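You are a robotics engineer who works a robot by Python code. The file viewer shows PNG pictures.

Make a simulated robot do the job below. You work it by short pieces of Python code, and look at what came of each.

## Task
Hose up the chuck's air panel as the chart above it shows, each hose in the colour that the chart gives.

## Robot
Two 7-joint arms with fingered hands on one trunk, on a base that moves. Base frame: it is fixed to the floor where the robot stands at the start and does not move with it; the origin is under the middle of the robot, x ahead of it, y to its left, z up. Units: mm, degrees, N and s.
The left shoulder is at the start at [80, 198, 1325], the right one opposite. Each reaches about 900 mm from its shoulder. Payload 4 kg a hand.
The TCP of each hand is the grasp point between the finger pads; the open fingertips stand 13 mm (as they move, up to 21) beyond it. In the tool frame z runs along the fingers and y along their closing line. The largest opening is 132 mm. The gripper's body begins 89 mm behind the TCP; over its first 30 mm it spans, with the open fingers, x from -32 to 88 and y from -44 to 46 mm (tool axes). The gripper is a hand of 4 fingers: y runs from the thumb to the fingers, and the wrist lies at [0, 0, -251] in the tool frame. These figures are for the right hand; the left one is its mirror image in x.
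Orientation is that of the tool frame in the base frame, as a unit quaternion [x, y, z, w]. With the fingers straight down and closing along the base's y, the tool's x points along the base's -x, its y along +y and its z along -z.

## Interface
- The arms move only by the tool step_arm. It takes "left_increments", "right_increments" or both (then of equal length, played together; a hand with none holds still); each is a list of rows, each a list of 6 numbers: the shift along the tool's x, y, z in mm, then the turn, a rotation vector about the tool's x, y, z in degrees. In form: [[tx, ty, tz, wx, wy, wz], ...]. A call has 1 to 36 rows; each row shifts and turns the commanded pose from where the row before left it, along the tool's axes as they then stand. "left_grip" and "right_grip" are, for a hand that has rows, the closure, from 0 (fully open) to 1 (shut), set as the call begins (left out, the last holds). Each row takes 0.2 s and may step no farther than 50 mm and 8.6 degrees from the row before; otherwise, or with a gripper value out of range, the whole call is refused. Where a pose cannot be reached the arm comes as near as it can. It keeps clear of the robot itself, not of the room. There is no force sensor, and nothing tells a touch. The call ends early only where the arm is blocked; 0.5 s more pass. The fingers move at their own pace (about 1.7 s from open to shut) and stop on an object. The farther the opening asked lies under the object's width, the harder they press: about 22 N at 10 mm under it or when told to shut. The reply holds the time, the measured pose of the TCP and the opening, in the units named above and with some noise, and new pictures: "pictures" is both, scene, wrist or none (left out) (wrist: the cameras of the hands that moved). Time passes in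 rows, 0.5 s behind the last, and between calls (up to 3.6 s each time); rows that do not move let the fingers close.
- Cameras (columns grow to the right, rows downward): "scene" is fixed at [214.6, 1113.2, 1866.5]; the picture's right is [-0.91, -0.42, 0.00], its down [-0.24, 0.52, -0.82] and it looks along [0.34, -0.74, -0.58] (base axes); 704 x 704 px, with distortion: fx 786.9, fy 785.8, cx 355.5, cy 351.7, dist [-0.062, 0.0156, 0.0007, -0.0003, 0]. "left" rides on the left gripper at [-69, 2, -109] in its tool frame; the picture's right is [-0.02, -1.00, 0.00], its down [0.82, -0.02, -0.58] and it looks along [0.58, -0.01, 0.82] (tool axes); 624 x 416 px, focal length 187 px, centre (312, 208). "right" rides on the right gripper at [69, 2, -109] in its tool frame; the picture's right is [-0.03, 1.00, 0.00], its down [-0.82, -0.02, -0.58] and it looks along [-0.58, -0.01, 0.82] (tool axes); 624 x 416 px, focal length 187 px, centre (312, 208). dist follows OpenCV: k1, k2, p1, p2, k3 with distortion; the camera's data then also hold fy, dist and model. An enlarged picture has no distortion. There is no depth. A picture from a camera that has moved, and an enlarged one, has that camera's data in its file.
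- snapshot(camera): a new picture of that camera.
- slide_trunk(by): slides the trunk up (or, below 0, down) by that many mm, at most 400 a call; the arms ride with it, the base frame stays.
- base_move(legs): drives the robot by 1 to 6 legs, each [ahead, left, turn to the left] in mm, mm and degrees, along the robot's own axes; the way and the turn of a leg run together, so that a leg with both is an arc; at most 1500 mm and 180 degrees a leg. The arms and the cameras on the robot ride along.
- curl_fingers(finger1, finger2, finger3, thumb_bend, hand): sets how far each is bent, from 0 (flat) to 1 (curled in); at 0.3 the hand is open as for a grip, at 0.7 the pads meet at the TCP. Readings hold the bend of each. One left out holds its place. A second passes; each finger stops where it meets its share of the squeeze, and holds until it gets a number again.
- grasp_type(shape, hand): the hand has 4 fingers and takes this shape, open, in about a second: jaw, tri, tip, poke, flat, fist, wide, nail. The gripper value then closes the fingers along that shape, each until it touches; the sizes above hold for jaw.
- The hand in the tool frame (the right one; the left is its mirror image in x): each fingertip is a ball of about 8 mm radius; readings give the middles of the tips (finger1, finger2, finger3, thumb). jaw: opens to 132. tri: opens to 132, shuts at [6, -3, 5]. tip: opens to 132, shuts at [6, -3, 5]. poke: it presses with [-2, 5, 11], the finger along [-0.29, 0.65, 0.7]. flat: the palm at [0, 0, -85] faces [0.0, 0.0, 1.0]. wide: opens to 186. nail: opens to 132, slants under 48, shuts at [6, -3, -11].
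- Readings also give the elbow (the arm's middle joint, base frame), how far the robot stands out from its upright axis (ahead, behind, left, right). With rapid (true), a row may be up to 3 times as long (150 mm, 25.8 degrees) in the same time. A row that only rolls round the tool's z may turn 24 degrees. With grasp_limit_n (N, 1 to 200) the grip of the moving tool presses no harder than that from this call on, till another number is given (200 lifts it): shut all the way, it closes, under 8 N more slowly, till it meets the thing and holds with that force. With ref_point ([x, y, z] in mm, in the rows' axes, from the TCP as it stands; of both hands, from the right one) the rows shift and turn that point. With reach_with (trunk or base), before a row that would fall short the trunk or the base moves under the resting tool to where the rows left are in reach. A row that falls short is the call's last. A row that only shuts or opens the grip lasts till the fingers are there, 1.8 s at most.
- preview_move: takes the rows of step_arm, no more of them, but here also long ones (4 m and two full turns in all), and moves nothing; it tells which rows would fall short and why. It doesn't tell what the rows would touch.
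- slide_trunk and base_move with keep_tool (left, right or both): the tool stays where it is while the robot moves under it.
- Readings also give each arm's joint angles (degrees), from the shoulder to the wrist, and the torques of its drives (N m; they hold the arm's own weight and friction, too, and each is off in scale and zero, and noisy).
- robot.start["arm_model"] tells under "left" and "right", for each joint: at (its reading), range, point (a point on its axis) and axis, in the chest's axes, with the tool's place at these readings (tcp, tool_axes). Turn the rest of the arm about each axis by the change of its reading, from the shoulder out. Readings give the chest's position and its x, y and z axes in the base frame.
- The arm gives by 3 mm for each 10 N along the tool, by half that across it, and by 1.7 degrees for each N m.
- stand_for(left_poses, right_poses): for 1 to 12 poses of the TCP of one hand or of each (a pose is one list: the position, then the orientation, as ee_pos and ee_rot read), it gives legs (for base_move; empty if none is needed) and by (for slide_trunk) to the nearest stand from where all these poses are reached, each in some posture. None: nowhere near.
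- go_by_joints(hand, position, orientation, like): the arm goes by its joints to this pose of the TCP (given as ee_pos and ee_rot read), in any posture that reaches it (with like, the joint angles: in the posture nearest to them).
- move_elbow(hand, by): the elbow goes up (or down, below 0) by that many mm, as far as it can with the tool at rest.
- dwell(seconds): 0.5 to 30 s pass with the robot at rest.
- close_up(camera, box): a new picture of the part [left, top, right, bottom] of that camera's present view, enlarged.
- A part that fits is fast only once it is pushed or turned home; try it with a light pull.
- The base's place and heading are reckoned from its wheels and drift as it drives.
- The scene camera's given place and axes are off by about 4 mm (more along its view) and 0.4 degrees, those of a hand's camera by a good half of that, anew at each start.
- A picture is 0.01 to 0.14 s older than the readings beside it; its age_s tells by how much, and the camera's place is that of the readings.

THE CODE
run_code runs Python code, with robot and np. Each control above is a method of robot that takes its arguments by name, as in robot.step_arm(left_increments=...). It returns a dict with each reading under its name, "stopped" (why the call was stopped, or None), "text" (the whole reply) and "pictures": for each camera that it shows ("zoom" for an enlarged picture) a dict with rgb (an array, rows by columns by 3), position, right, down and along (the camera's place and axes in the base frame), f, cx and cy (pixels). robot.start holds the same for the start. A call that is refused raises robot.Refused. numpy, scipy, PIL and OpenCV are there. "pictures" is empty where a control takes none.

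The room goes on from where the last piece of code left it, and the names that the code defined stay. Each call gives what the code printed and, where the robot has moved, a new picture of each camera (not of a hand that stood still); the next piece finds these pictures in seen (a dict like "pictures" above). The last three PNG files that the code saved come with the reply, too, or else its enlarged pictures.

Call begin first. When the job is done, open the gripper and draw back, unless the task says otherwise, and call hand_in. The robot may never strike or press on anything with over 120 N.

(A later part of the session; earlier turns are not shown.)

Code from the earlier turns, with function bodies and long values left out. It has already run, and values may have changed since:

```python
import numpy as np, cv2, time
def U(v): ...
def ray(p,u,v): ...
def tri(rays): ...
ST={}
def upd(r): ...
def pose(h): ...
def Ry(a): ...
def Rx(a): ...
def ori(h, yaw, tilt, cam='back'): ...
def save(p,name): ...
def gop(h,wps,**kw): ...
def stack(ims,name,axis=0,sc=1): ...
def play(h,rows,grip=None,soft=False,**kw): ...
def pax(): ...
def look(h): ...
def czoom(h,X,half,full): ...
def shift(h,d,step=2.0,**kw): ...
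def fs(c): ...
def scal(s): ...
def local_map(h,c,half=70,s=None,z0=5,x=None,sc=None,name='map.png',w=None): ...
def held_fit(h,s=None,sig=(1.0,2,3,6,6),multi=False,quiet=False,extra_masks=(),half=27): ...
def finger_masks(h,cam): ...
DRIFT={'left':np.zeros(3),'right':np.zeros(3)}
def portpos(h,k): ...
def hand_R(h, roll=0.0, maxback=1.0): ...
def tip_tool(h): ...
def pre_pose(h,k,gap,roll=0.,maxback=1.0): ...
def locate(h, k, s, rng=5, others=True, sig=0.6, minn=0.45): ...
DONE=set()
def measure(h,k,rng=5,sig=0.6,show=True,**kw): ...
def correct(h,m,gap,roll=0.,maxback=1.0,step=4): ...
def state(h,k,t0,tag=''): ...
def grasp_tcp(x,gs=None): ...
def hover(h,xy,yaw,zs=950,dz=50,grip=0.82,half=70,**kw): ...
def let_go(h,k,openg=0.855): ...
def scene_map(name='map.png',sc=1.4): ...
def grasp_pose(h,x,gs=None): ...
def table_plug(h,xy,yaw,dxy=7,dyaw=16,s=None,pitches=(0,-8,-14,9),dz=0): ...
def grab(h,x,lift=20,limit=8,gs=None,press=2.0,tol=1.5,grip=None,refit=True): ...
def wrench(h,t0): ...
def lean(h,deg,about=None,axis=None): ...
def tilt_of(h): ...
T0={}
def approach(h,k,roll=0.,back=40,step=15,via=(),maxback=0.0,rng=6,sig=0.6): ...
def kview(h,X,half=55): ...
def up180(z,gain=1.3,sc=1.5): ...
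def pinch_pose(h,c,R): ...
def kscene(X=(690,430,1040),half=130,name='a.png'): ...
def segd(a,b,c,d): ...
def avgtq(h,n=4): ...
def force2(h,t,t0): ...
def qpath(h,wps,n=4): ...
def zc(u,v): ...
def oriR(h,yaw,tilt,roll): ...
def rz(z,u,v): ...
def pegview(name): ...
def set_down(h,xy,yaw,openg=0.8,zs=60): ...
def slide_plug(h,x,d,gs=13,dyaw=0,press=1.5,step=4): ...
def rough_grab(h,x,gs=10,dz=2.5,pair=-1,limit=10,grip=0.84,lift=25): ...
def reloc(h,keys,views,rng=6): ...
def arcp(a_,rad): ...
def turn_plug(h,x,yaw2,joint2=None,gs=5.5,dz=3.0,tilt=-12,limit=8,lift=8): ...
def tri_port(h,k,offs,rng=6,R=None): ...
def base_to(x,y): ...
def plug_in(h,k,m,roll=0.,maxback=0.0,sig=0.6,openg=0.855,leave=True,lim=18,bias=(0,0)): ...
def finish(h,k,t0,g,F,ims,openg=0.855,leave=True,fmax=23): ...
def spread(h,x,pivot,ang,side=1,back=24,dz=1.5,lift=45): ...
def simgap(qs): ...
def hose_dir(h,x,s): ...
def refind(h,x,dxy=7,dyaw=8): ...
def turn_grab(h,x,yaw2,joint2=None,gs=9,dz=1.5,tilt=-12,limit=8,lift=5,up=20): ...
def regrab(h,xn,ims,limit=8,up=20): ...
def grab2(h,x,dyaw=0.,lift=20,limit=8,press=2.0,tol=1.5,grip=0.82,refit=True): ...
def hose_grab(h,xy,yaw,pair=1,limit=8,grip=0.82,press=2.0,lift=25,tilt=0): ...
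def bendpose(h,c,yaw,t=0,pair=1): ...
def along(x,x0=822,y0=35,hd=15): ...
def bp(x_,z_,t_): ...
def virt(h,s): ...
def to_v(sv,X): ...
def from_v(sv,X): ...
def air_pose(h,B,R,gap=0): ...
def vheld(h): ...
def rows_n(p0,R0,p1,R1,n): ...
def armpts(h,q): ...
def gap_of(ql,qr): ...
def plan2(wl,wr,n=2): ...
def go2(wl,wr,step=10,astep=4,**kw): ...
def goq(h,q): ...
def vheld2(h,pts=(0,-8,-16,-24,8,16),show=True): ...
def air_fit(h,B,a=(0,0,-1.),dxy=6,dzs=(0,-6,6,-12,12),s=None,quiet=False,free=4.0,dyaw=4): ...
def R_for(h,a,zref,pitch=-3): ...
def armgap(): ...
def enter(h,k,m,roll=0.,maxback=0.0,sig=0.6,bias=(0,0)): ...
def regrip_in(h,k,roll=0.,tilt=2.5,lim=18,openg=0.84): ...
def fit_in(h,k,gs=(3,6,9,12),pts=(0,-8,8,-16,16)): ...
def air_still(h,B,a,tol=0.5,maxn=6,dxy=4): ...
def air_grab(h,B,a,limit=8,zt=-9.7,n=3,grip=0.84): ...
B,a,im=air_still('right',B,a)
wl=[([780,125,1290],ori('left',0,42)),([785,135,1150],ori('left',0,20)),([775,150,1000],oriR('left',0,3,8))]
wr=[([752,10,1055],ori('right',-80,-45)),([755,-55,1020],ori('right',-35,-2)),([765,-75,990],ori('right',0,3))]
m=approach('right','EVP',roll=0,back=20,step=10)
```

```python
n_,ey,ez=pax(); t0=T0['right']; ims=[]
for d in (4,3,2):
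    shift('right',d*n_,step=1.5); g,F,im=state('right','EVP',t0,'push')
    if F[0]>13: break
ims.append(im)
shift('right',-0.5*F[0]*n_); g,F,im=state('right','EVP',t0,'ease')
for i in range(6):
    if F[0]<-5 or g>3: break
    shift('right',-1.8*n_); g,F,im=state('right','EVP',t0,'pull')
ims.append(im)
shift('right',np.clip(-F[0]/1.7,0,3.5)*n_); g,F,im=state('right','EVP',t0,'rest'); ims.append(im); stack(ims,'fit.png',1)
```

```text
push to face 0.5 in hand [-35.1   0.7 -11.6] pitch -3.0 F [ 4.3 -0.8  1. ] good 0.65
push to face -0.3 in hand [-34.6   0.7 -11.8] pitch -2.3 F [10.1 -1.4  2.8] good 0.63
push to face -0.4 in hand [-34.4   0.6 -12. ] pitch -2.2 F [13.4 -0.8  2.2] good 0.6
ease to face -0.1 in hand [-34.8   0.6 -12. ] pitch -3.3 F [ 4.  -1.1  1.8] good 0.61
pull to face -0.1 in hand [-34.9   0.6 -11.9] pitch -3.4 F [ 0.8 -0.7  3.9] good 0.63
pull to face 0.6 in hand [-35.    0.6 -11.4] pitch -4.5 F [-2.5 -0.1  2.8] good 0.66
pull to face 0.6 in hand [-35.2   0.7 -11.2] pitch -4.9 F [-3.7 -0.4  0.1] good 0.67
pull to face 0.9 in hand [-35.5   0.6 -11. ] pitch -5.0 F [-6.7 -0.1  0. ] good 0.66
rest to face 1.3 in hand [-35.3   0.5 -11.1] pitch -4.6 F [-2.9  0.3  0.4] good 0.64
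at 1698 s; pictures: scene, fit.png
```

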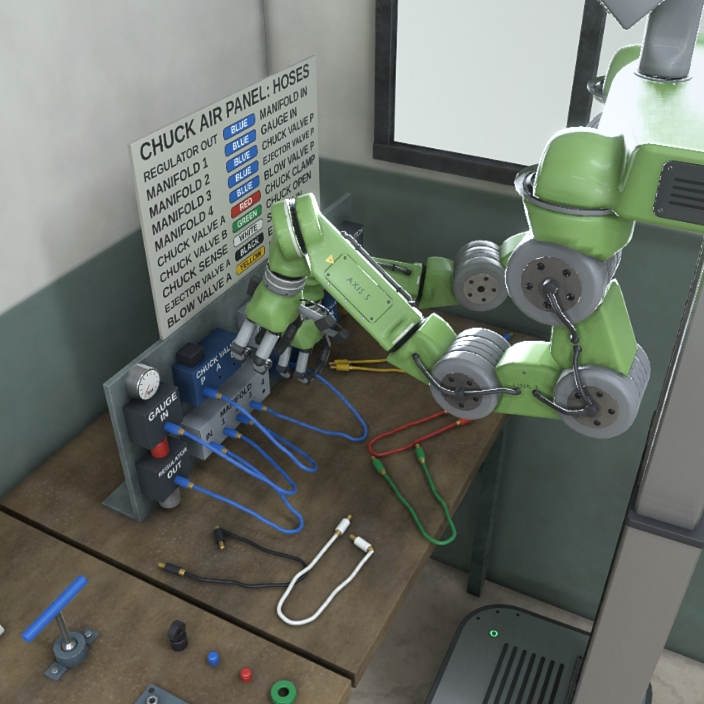

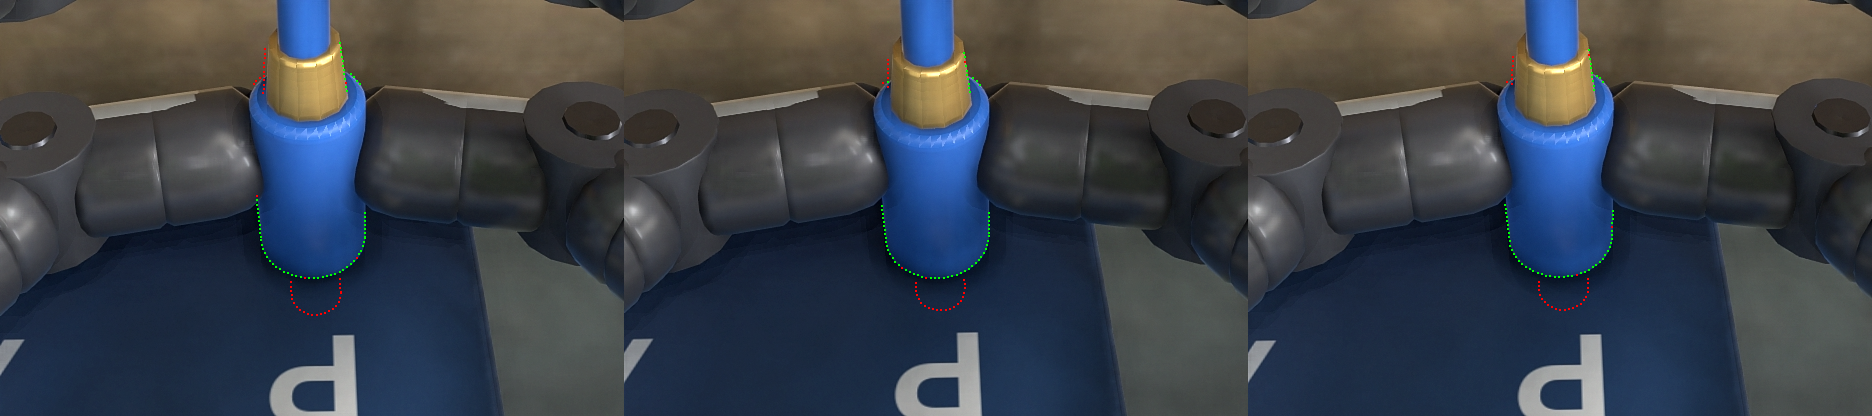

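```python
print(pose('right')[0],pose('left')[0],np.array(ST['right_fingertips'])[:,1])
n_,ey,ez=pax(); shift('right',1.5*n_)
im=let_go('right','EVP',0.86); DONE.add('EVP'); save(im,'fit.png')
gop('right',[([775,30,1010],ori('right',0,3)),([745,-110,975],ori('right',22,0))],step=15,astep=5,verbose=False,grip=0.82)
s=look('right'); im=local_map('right',(745,-105),half=125,s=s,x=None,name='map.png',sc=3.2)
print(DONE)
```

```text
[825.6  44.  943.9] [ 776.5  267.6 1149.9] [  7.3  12.  -11.6  -8.4]
seated EVP [-0.1  0.7 -0.5 -0.1 -2.9] 0.64
{'MIN', 'M1', 'GAUGE', 'CVP', 'M3', 'M2', 'REG', 'EVP'}
at 1706 s; pictures: scene, right, fit.png, map.png
```

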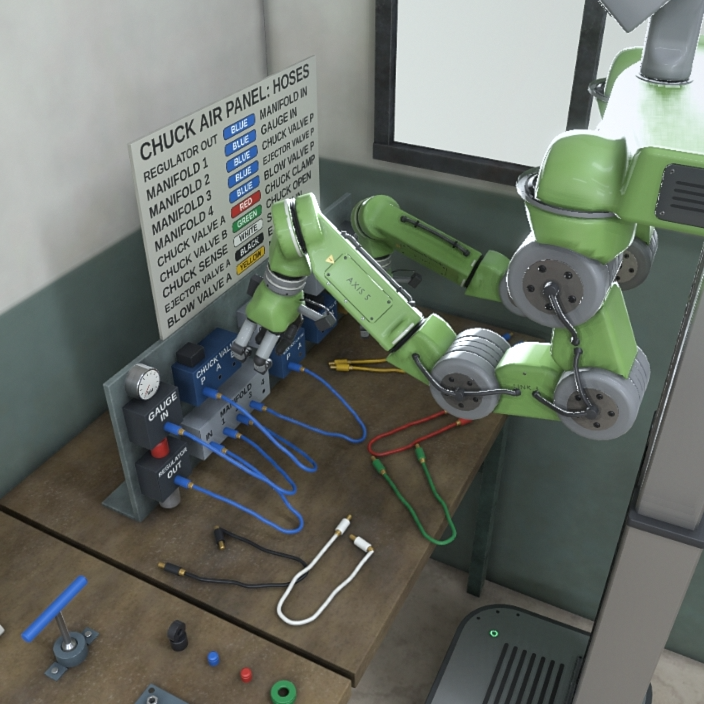

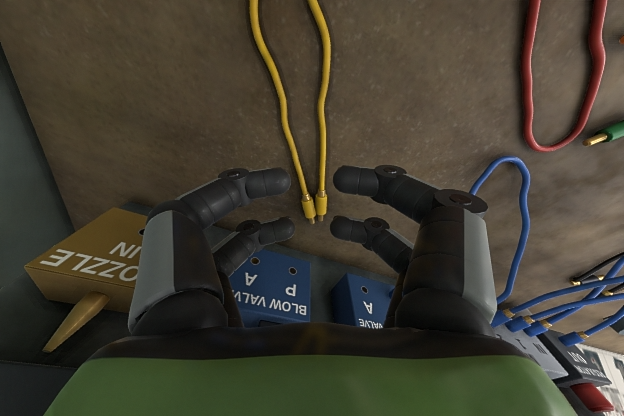

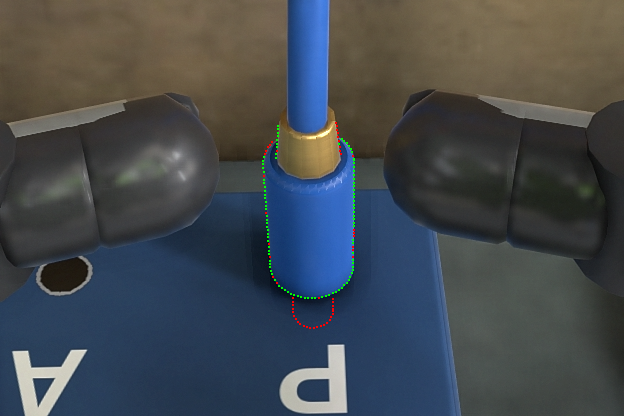

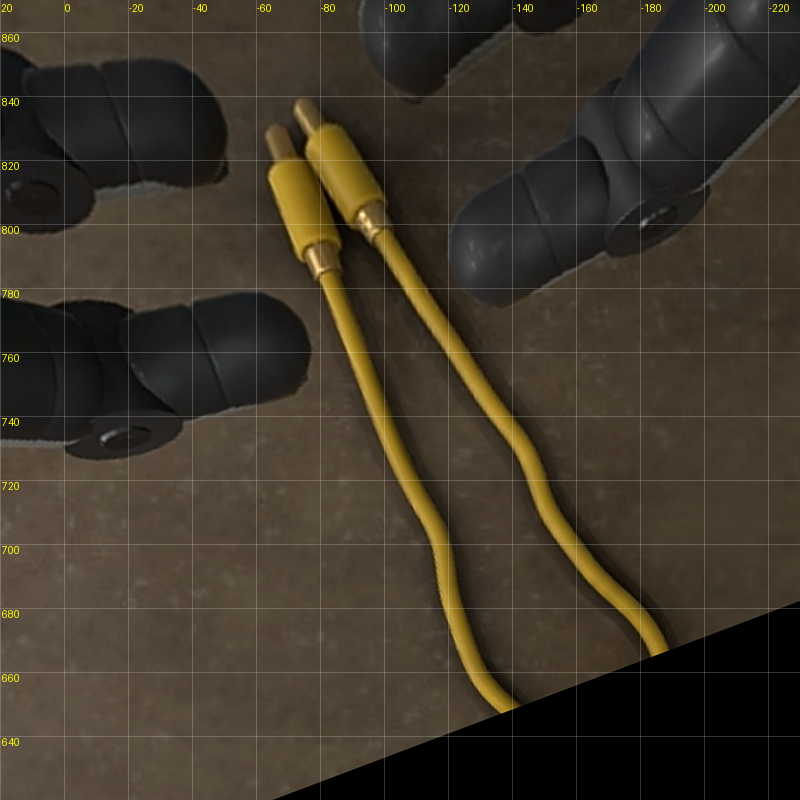

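```python
gop('right',[([745,-90,1000],ori('right',0,0))],step=15,astep=6,verbose=False)
base_to(254,-20)
d=reloc('right',['EVA','BVP','BVA','NOZ'],[([775,-190,985],ori('right',0,0)),([780,-80,985],ori('right',0,0))],rng=9)
DRIFT['right']=np.array(d); DRIFT['left']=DRIFT['right']+[0.4,0.15,-0.8]; print(DRIFT)
```

```text
None [252.2, -16.8, -0.7] [ 775.7  156.7 1151.4] [ 744.8 -201.5 1000.1]
right 1 drift [ 1.44 -1.64  0.05] rms 2.4589641594943438e-11
{'left': array([ 1.84, -1.49, -0.75]), 'right': array([ 1.44, -1.64,  0.05])}
at 1712 s; pictures: scene, right, left, 2872_zoom.png, 2873_zoom.png, 2874_zoom.png
```

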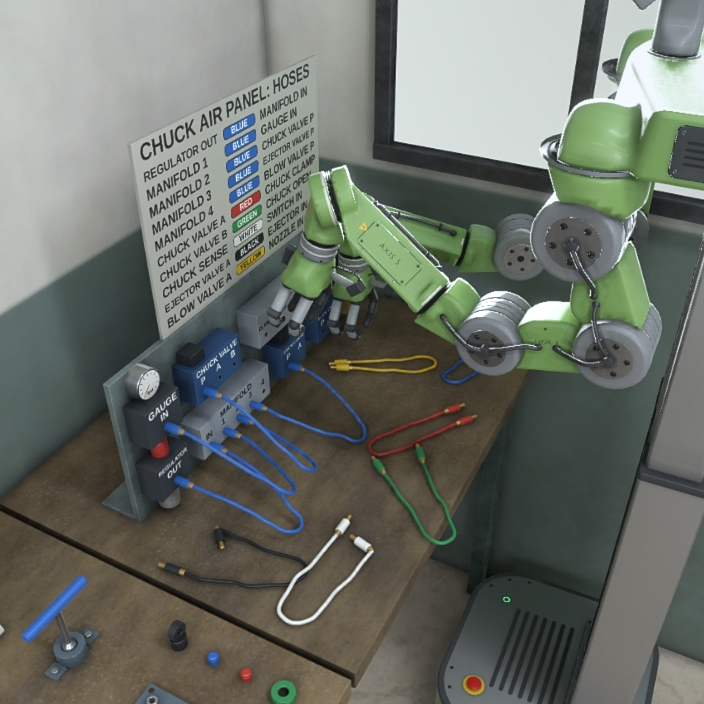

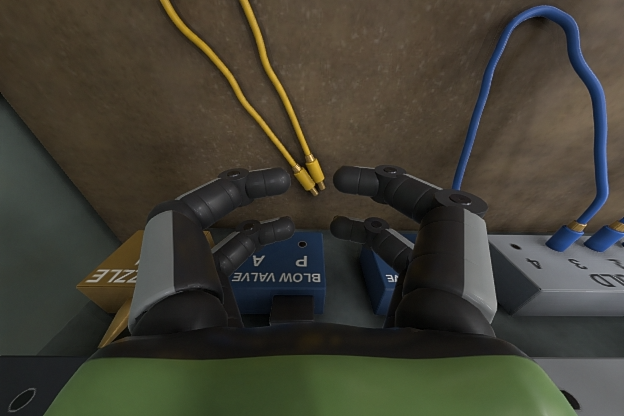

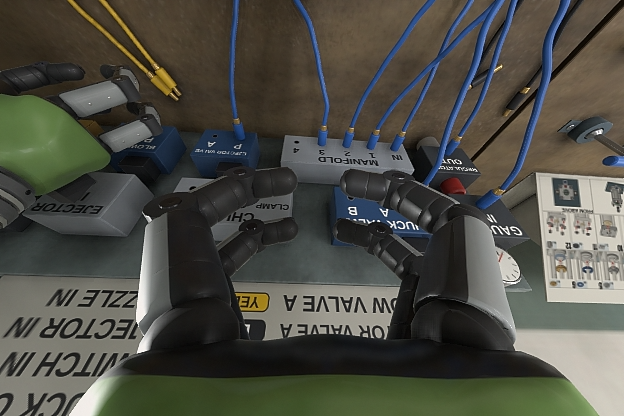

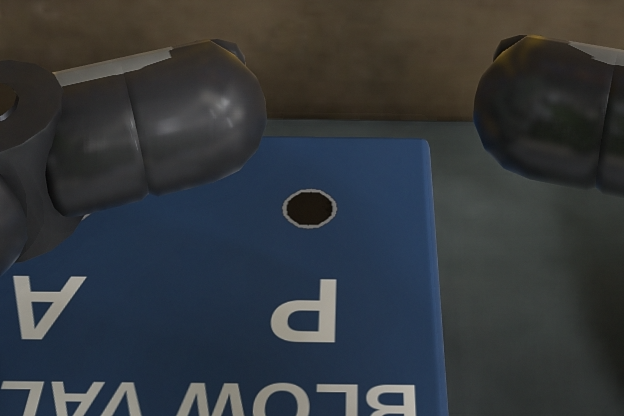

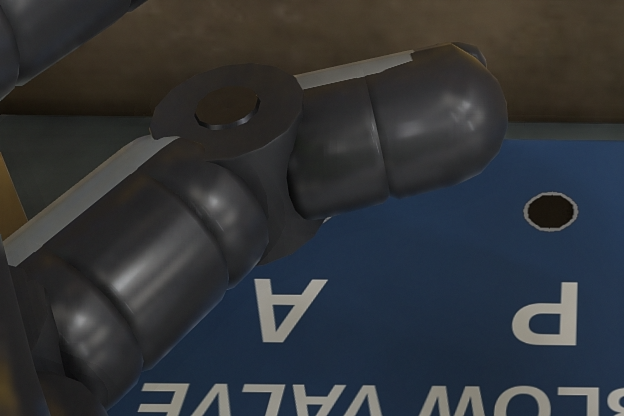

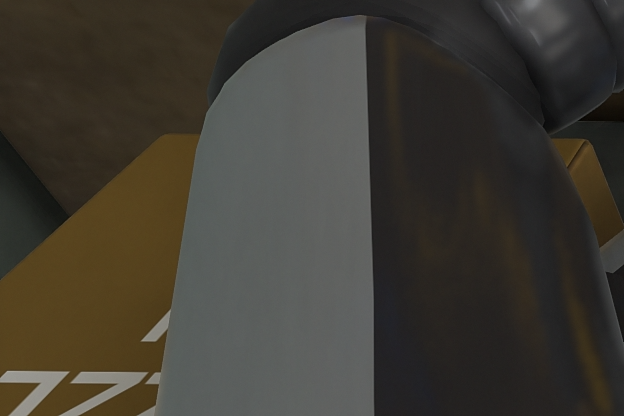

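```python
w=[([628,-160,938],ori('right',-62,0))]
print(qpath('right',w,3).round(0))
gop('right',w,step=15,astep=6,verbose=False,grip=0.8)
s=look('right'); im=local_map('right',(640,-175),half=70,s=s,x=None,name='map.png',sc=5,z0=3)
```

```text
[[ -16.  -16.   65.   54.   47. -130.   -7.    0.]
 [ -14.  -30.   70.   63.   46. -128.   10.    0.]
 [ -11.  -44.   72.   71.   43. -124.   26.    0.]]
at 1715 s; pictures: scene, right, map.png
```

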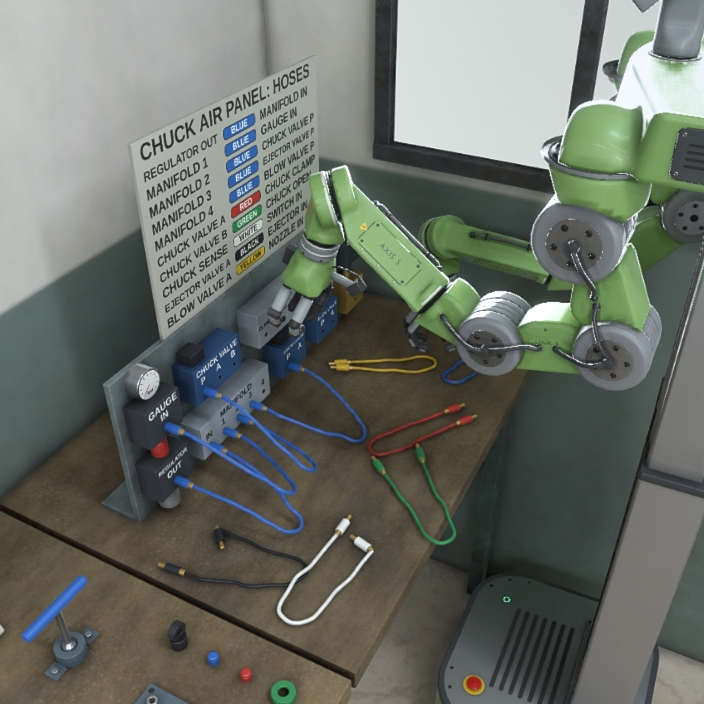

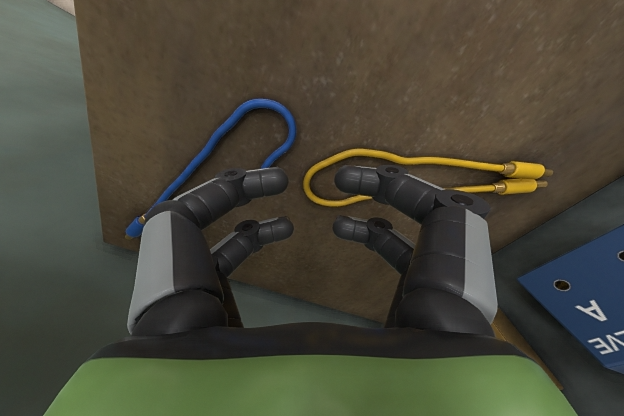

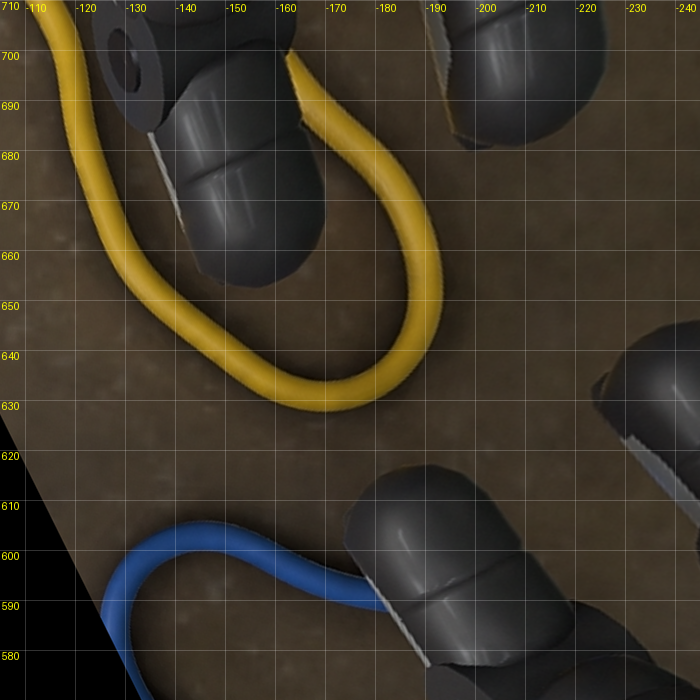

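```python
hose_grab('right',(633.3,-180),-60,pair=-1)
f=np.array(ST['right_fingertips'])[:,1]
if f[0]-f[3]>14.5:
    w=[bendpose('right',(665,-165,990),-62,2,-1),bendpose('right',(720,-140,1065),-68,10,-1),bendpose('right',(760,-130,1160),-75,24,-1),bendpose('right',(765,-150,1245),-78,35,-1)]
    print(qpath('right',w,1).round(0)); gop('right',w,step=8,astep=4,verbose=False)
    upd(robot.dwell(seconds=2)); print(np.array(ST['right_fingertips'])[:,1],armgap())
```

```text
down [ 0.45 -0.89 -1.03] F [ 0.4  0.1 -2.9]
[ 8.1  5.4 -5.8 -8.2]
[[  -7.  -39.   80.   63.   45. -128.   23.    0.]
 [ -10.  -33.   87.   60.   46. -130.   34.    0.]
 [ -12.  -32.   92.   66.   41. -129.   41.    0.]
 [ -10.  -31.   93.   78.   43. -133.   43.    0.]]
[ 8.4  5.4 -5.8 -8.2] (np.float64(330.11567977509014),)
at 1735 s; pictures: scene, right, fit.png
```

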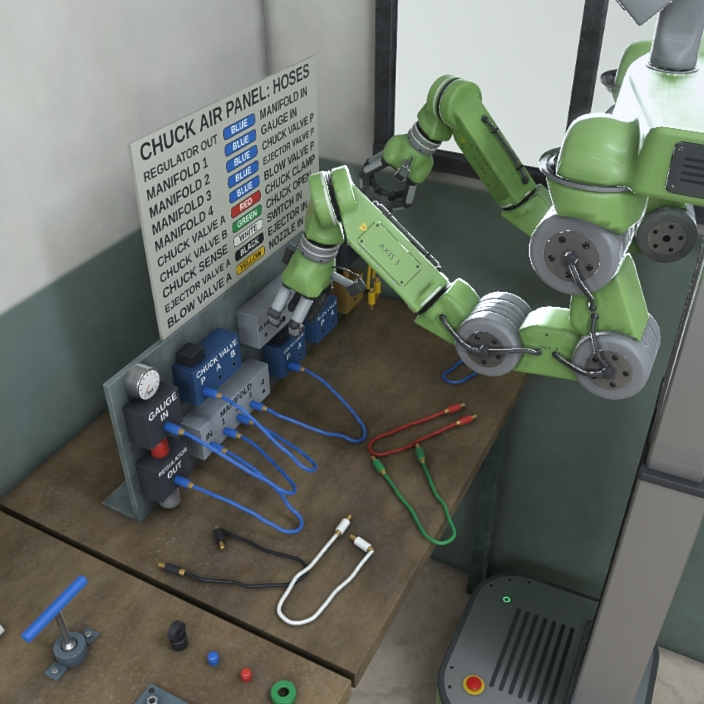

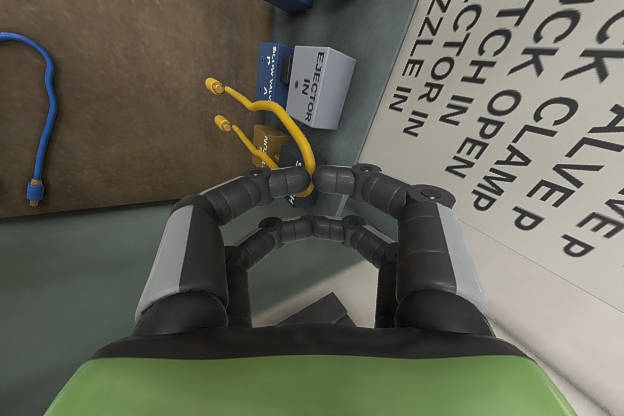

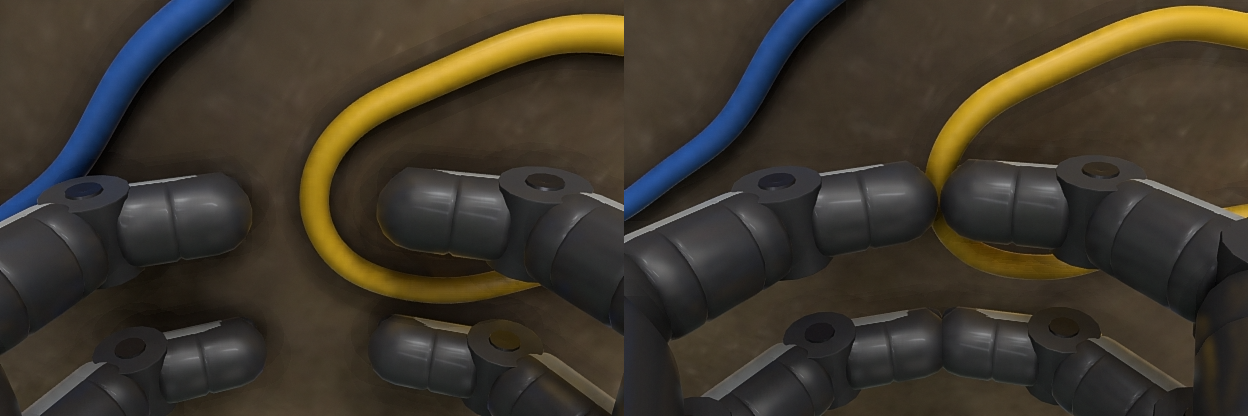

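```python
Rl=ori('left',100,-88); B=np.array([760,-128,1022.])
w=[([765,120,1135],ori('left',50,0)),([758,80,1110],ori('left',100,-28)),([755,10,1085],ori('left',100,-62)),(air_pose('left',B,Rl,65),Rl)]
print(qpath('left',w,1).round(0)); gop('left',w,step=15,astep=6,verbose=False,grip=0.8)
B,a,info,im=air_fit('left',B,dxy=14,dzs=(0,-8,8,-16,16,-24,24),free=3); save(im,'fit.png'); print(a,armgap())
zs=scal(kscene(B+[0,0,50],40,'a.png'))
```

```text
[[  -7.   -7.   93.   32.   72. -162.   40.    9.]
 [   3.  -21.   93.   43.   83. -139.   72.    0.]
 [   8.  -27.   79.   48.   99. -113.   47.    0.]
 [  -0.  -21.   62.   42.  118.  -94.   21.    0.]]
left hand would fall short: row 3 (row 3: joint 3, 6 at its end (1 is at the shoulder); short by 3.0 mm and 3.0 degrees; another posture of the arm reaches the last pose; with reach_with the robot looks for a place from which the rows are in reach)
left fingertips at the last pose, as now bent (base frame): [[769.0, -64.0, 1081.0], [769.0, -63.0, 1045.0], [730.0, -70.0, 1045.0], [730.0, -71.0, 1081.0]]
Traceback (most recent call last):
  File "code284", line 3, in <module>
    print(qpath('left',w,1).round(0)); gop('left',w,step=15,astep=6,verbose=False,grip=0.8)
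                                       ~~~^^^^^^^^^^^^^^^^^^^^^^^^^^^^^^^^^^^^^^^^^^^^^^^^^
Halt: preview
at 1737 s; pictures: scene
```

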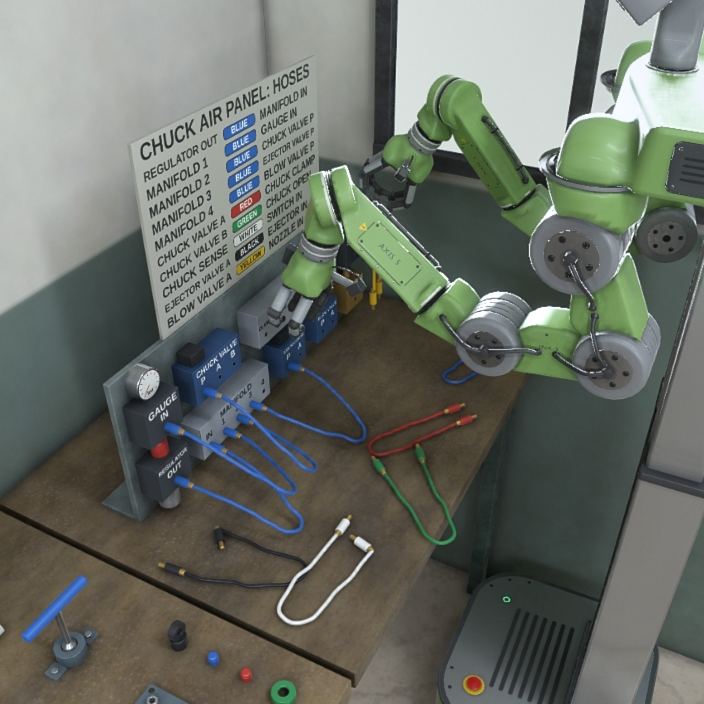

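```python
w[0]=([768,120,1125],Ry(-14)@ori('left',50,0))
print(qpath('left',w,1).round(0)); gop('left',w,step=15,astep=6,verbose=False,grip=0.8)
B,a,info,im=air_fit('left',B,dxy=14,dzs=(0,-8,8,-16,16,-24,24),free=3); save(im,'fit.png'); print(a,armgap())
zs=scal(kscene(B+[0,0,50],40,'a.png'))
```

```text
[[  -8.  -24.   93.   54.   53. -142.   23.    0.]
 [   3.  -21.   93.   43.   83. -139.   72.    0.]
 [   8.  -27.   79.   48.   99. -113.   47.    0.]
 [  -0.  -21.   62.   42.  118.  -94.   21.    0.]]
hanging [ 764.9 -131.1 1024.8] tool [36.8  4.4 57. ] ang [-0.1 -2. ] good 0.71
[-0. -0. -1.] (np.float64(197.41951296588465),)
at 1746 s; pictures: scene, left, fit.png, a.png
```

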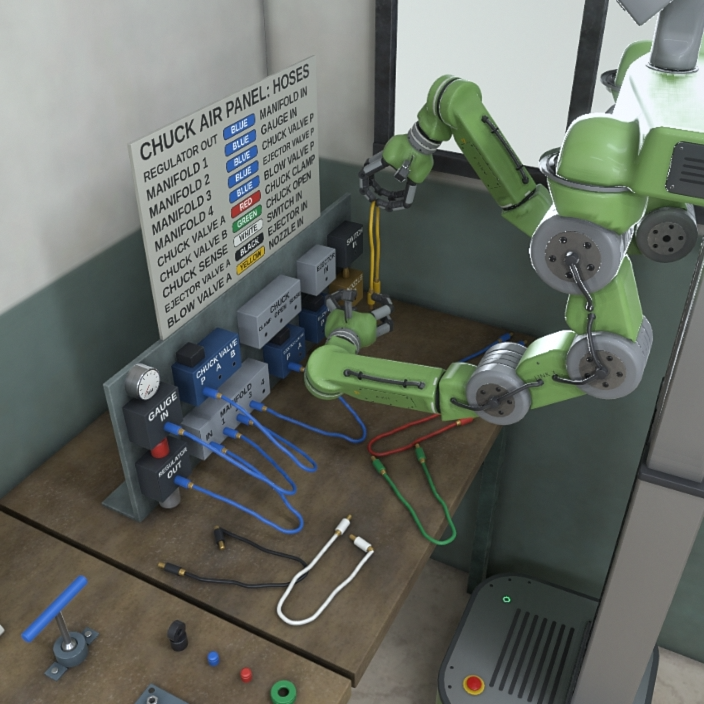

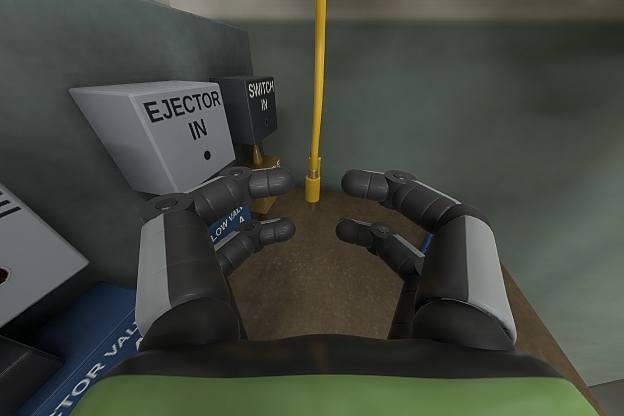

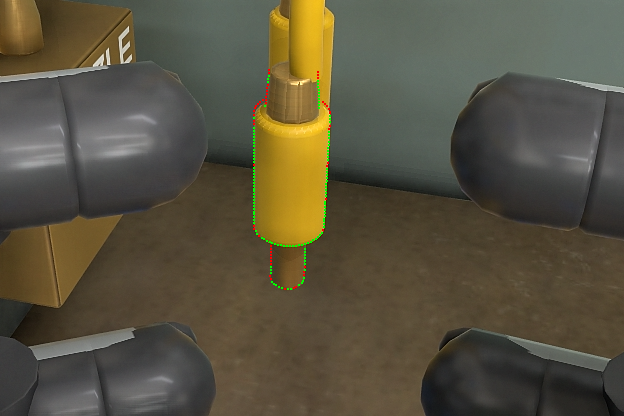

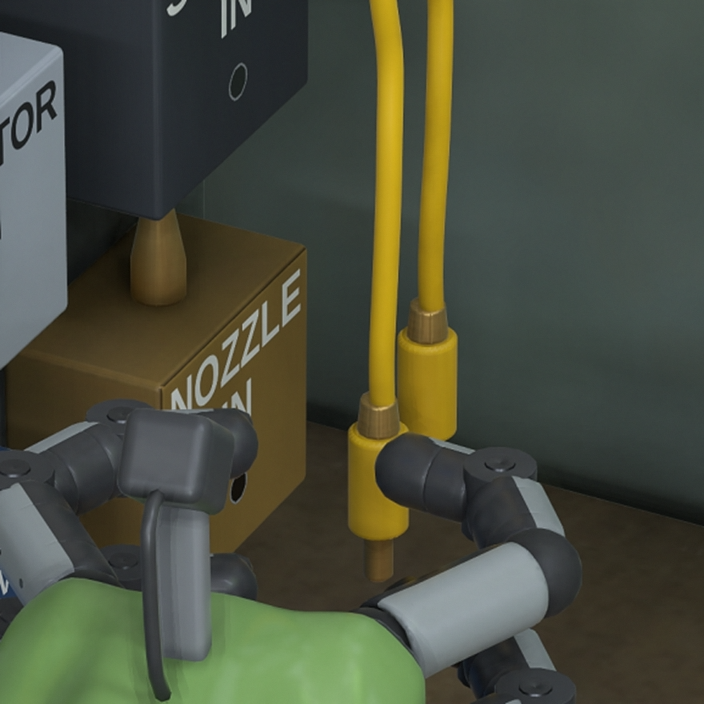

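```python
Rl=R_for('left',a,pose('left')[1][:,2],-3)
gop('left',[(air_pose('left',B,Rl,15),Rl)],step=6,astep=5,verbose=False)
B,a,im=air_still('left',B,a); air_grab('left',B,a)
```

```text
still? [ 765.8 -133.9 1022.6] [0.56 0.08 0.1 ] tool [38.   1.7  6. ]
still? [ 764.5 -134.  1022.8] [0.02 0.16 0.19] tool [37.9  0.4  5.8]
still? [ 764.3 -133.7 1022.5] [0.14 0.3  0.39] tool [39.7  0.2 -9. ]
still? [ 765.2 -132.9 1022.6] [0.07 0.26 0.15] tool [38.1  0.6 -8.1]
held: shoulder [38.13 -0.54 -9.87] yaw -0.1 pitch -1.1 good 0.67 tips [  8.1  12.3 -12.6  -9.9]
at 1765 s; pictures: scene, left, fit.png
```

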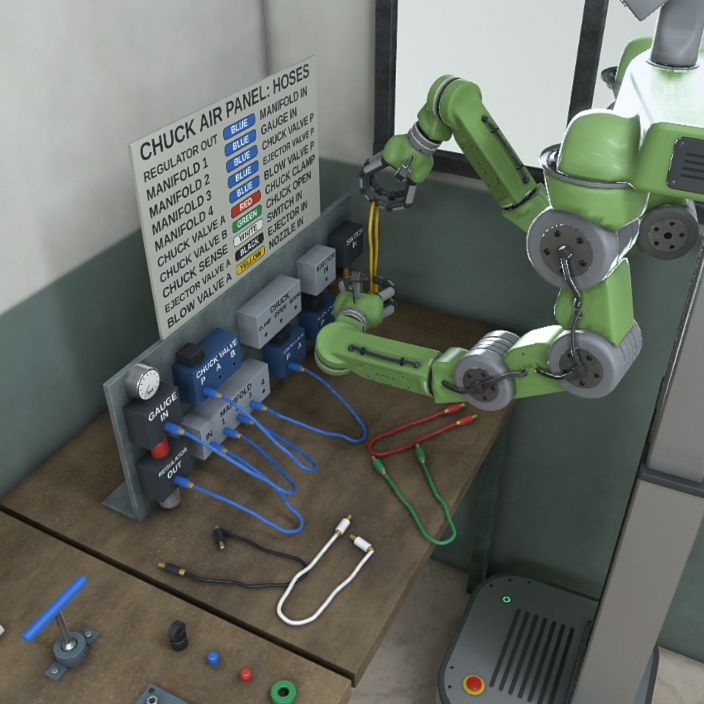

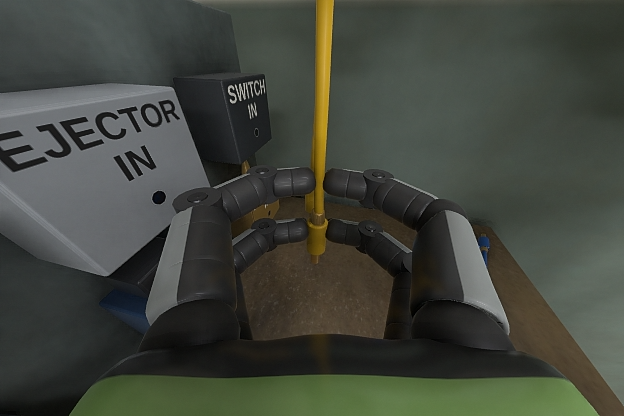

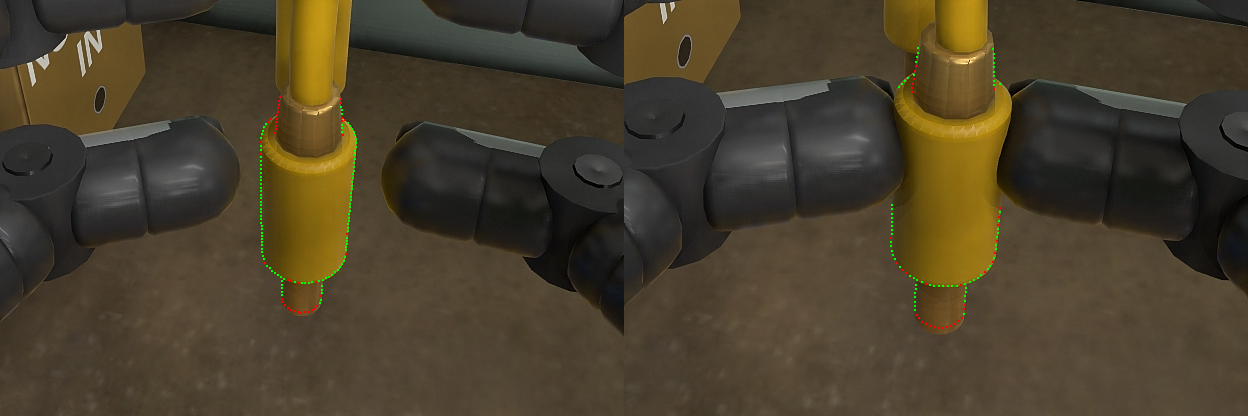

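```python
wl=[([765,-95,1150],ori('left',100,-80)),([765,-55,1235],ori('left',100,-66)),([770,-45,1300],ori('left',95,-58))]
wr=[bendpose('right',(772,-165,1300),-80,42,-1),bendpose('right',(775,-185,1310),-80,44,-1),bendpose('right',(775,-190,1290),-80,42,-1)]
plan2(wl,wr,1)
for a_,b_ in zip(wl,wr): go2([a_],[b_],step=8,astep=3)
vheld('left')
play('right',[[0]*6]*5,grip=0.65)
gop('right',[bendpose('right',(755,-225,1300),-80,44,-1)],step=8,verbose=False)
save(vheld2('left'),'fit.png')
```

```text
[ -4. -26.  78.  46. 105. -92.  38.   0.] [  -7.  -24.   93.   81.   48. -139.   46.    0.] gap 169
[  -1.  -24.   93.   48.  100. -111.   65.    0.] [  -3.  -23.   93.   82.   50. -137.   43.    0.] gap 164
[  -1.   -6.   93.   40.  108. -131.   84.    0.] [  -2.  -24.   91.   83.   51. -137.   42.    0.] gap 163
off [ 0.5  0.9 -0.5] [-0.6 -0.1 -0.2]
off [-2.8 -0.8 -0.4] [ 2.  -0.6 -0.9]
off [ 1.3 -0.2  0.6] [-0.2 -1.   0.9]
held: shoulder [38.15 -0.4  -9.75] yaw -0.8 pitch 0.2 good 0.79 tips [  8.1  12.3 -12.6  -9.9]
left [37.6 -0.4 -9.9] [-0.7 -1.9] 0.77 [  8.1  12.3 -12.6  -9.9]
at 1778 s; pictures: scene, right, left, fit.png
```

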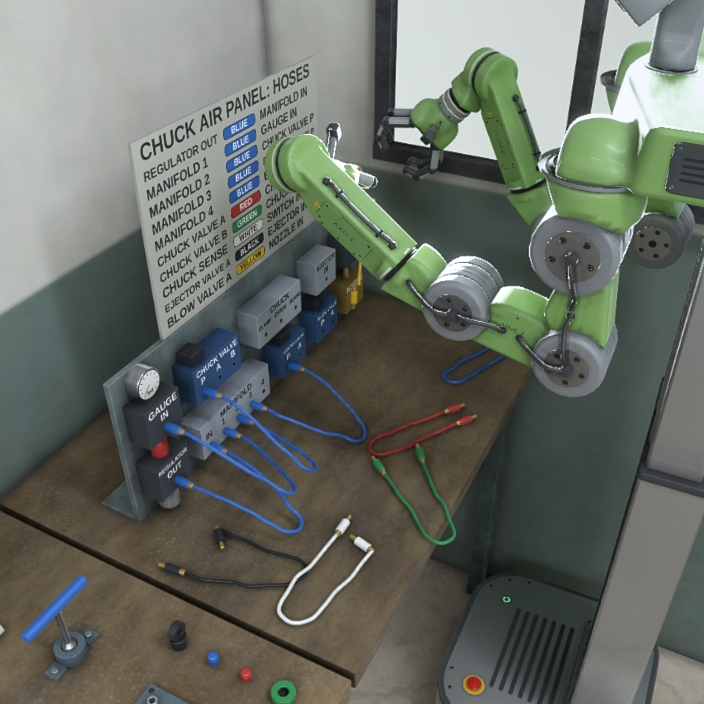

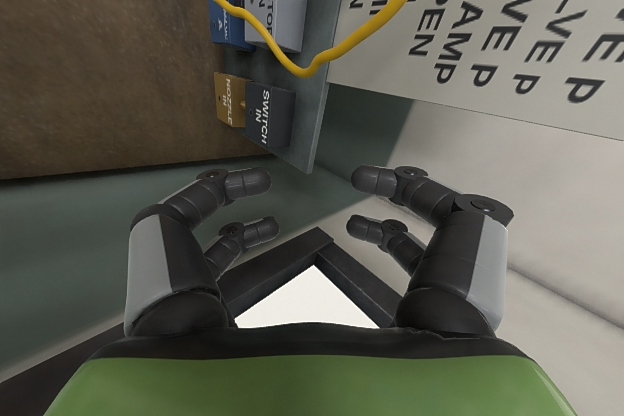

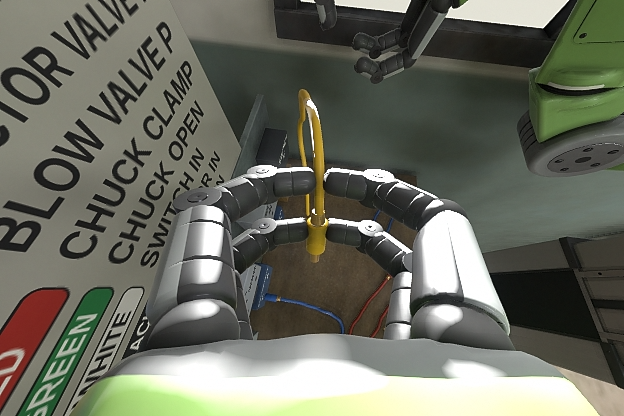

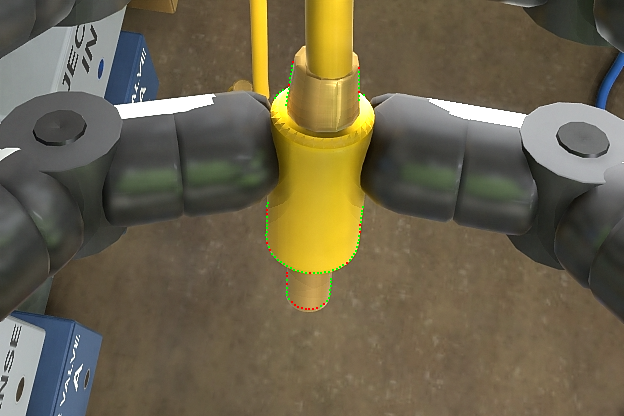

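```python
w=[([778,0,1340],Rx(-58)@ori('left',40,0)),([778,40,1380],oriR('left',0,30,-35)),([752,55,1410],ori('left',0,60))]
print(qpath('left',w,2).round(0)); gop('left',w,step=5,astep=3,verbose=False)
save(vheld2('left'),'fit.png')
Rr=ori('right',-100,-88)
w=[([765,-190,1160],Ry(-22)@ori('right',-100,-12)),([752,-120,1095],Ry(-8)@ori('right',-100,-50)),([752,-25,1062],Rr)]
print(qpath('right',w,2).round(0)); gop('right',w,step=15,astep=6,verbose=False,grip=0.8)
upd(robot.dwell(seconds=6))
sr=look('right'); zr=czoom('right',np.array([770,50,1060.]),70,sr); save(zr,'a.png'); zs=scal(kscene(np.array([770,50,1060.]),45,'b.png'))
```

```text
[[   2.    2.   91.   37.  118. -140.   65.    0.]
 [   5.   10.   86.   35.  129. -150.   48.    0.]
 [   3.    8.   91.   46.  122. -161.   40.    0.]
 [  -2.    2.   93.   64.  105. -162.   20.    0.]
 [ -15.   -5.   93.   78.   75. -162.    5.    3.]
 [ -31.    4.   71.  102.   41. -162.  -16.    0.]]
left [ 37.7  -0.2 -10.3] [-0.8  0.4] 0.83 [  8.1  12.3 -12.6 -10. ]
[[   4.  -31.   92.   80.   61. -139.   53.    0.]
 [   3.  -30.   91.   70.   65. -136.   62.    0.]
 [  10.  -30.   87.   65.   82. -130.   57.    0.]
 [  13.  -27.   79.   57.   96. -124.   50.    0.]
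 [  12.  -24.   70.   52.  108. -114.   40.    0.]
 [   8.  -18.   57.   43.  122. -107.   27.    0.]]
at 1806 s; pictures: scene, right, left, fit.png, a.png, b.png
```

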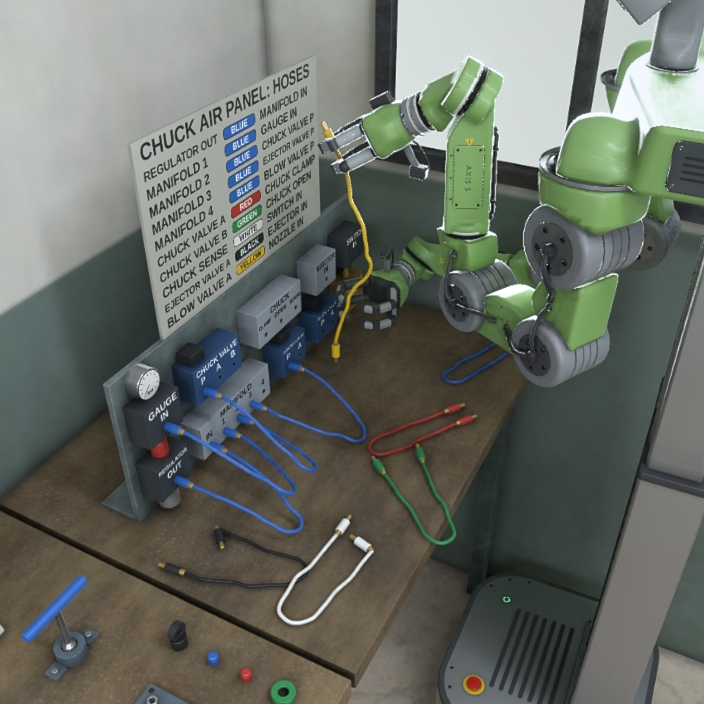

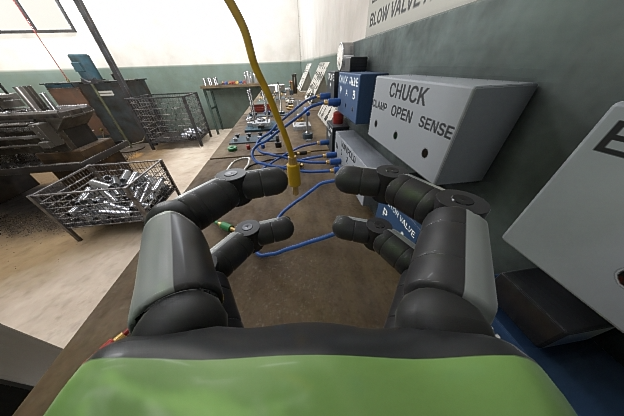

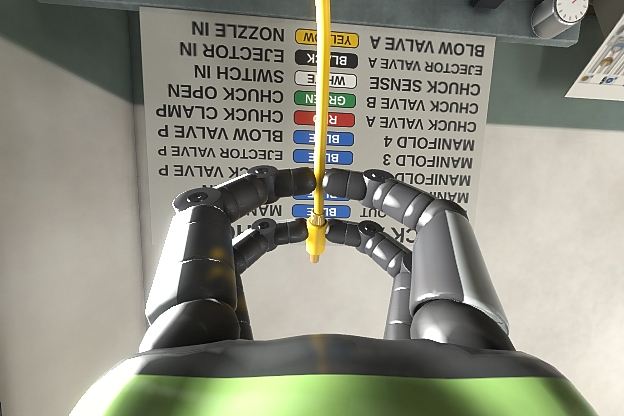

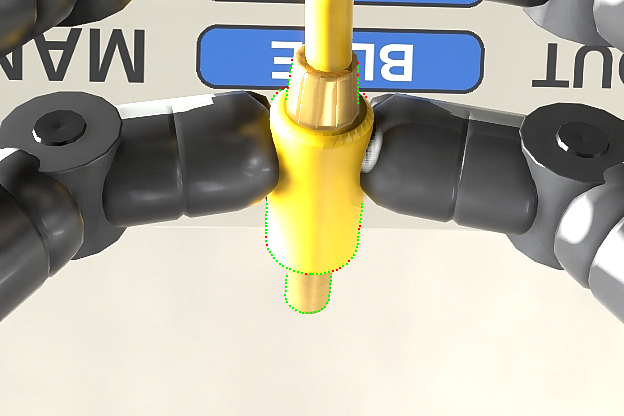

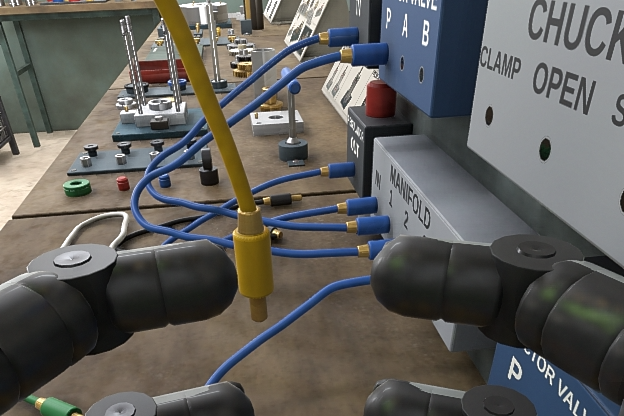

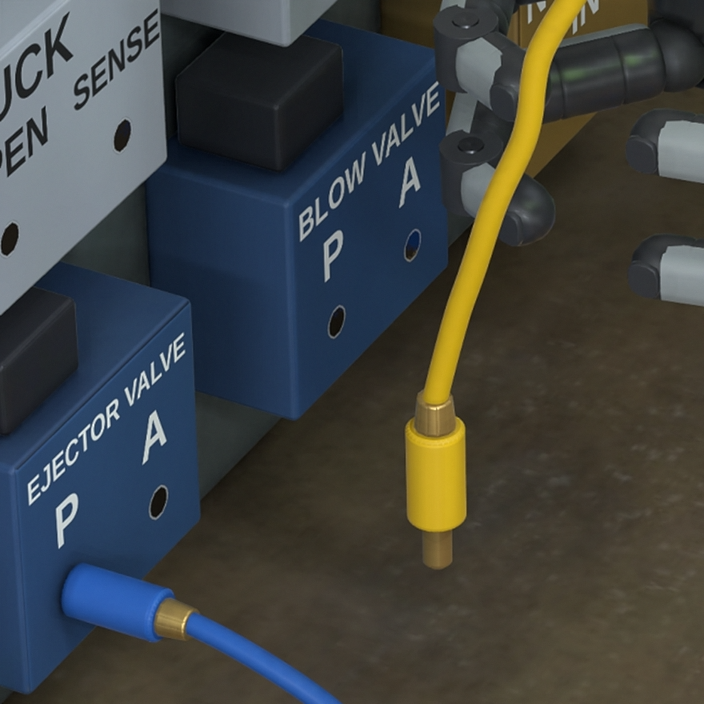

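```python
def dir2(c1,a1,b1,c2,a2,b2):
    n1=np.cross(ray(c1,*a1)[1],ray(c1,*b1)[1]); n2=np.cross(ray(c2,*a2)[1],ray(c2,*b2)[1]); d=U(np.cross(n1,n2)); return d*-np.sign(d[2])
hd=dir2(zr,(248,211),(232,155),zs,(436,398),(455,325)); print('hose',hd)
T,r1=tri([ray(zr,259,318),ray(zs,438,563)]); print(T,r1); B=T+[0,0,14]; a=np.array([0,0,-1.])
gop('right',[(air_pose('right',B,Rr,40),Rr)],step=8,astep=5,verbose=False)
B,a,info,im=air_fit('right',B,a,dxy=8,free=3); save(im,'fit.png')
print('hose in tool',pose('right')[1].T@hd)
```

```text
hose [ 0.17  0.19 -0.97]
[ 748.65   62.29 1009.49] [0.01 0.01]
hanging [ 748.7   62.9 1022.3] tool [-39.8   1.4  29.8] ang [ 0.3 -1.3] good 0.71
hose in tool [-0.96  0.13  0.25]
at 1808 s; pictures: scene, right, fit.png
```

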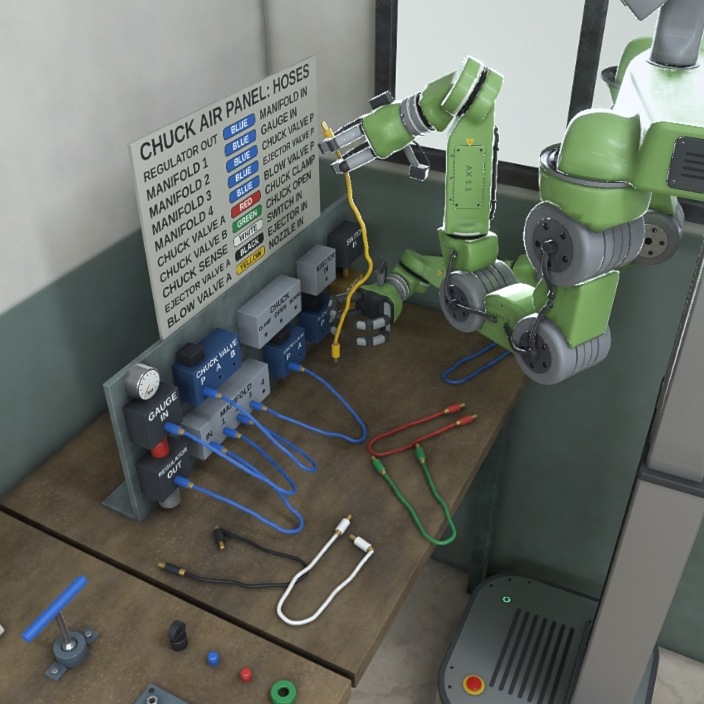

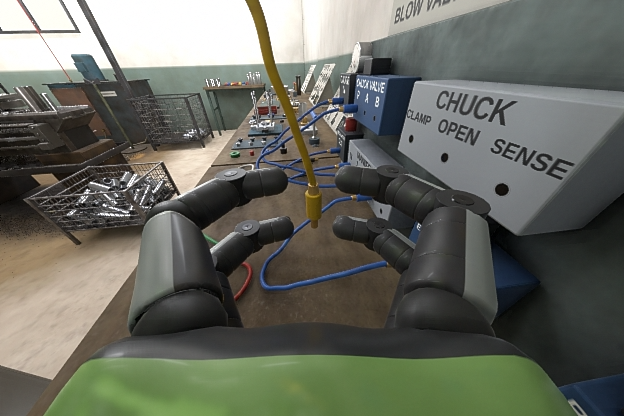

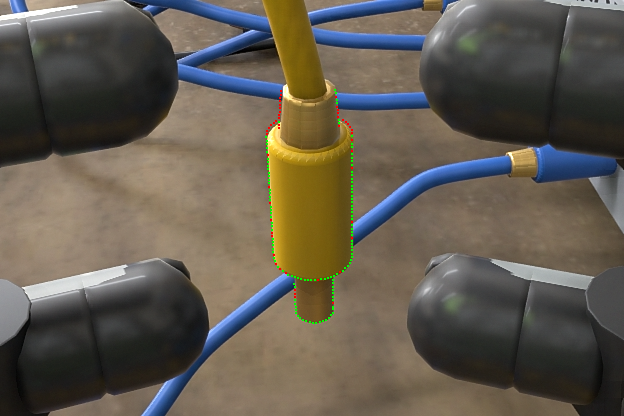

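```python
Rr2=R_for('right',U(np.array([0.05,0,-1.])),pose('right')[1][:,2],2)
gop('right',[(air_pose('right',B,Rr2,15),Rr2)],step=6,astep=5,verbose=False)
B,a,im=air_still('right',B,a); air_grab('right',B,a,zt=-9.7)
```

```text
still? [ 749.2   63.  1022.5] [0.35 0.1  0.07] tool [-39.   -0.5   4.4]
still? [ 749.3   63.4 1021.8] [0.25 0.31 0.21] tool [-39.4  -1.2 -10.7]
held: shoulder [-39.1   -0.96 -11.65] yaw -1.2 pitch 4.2 good 0.81 tips [  7.7  12.9 -12.1  -8.9]
at 1816 s; pictures: scene, right, fit.png
```

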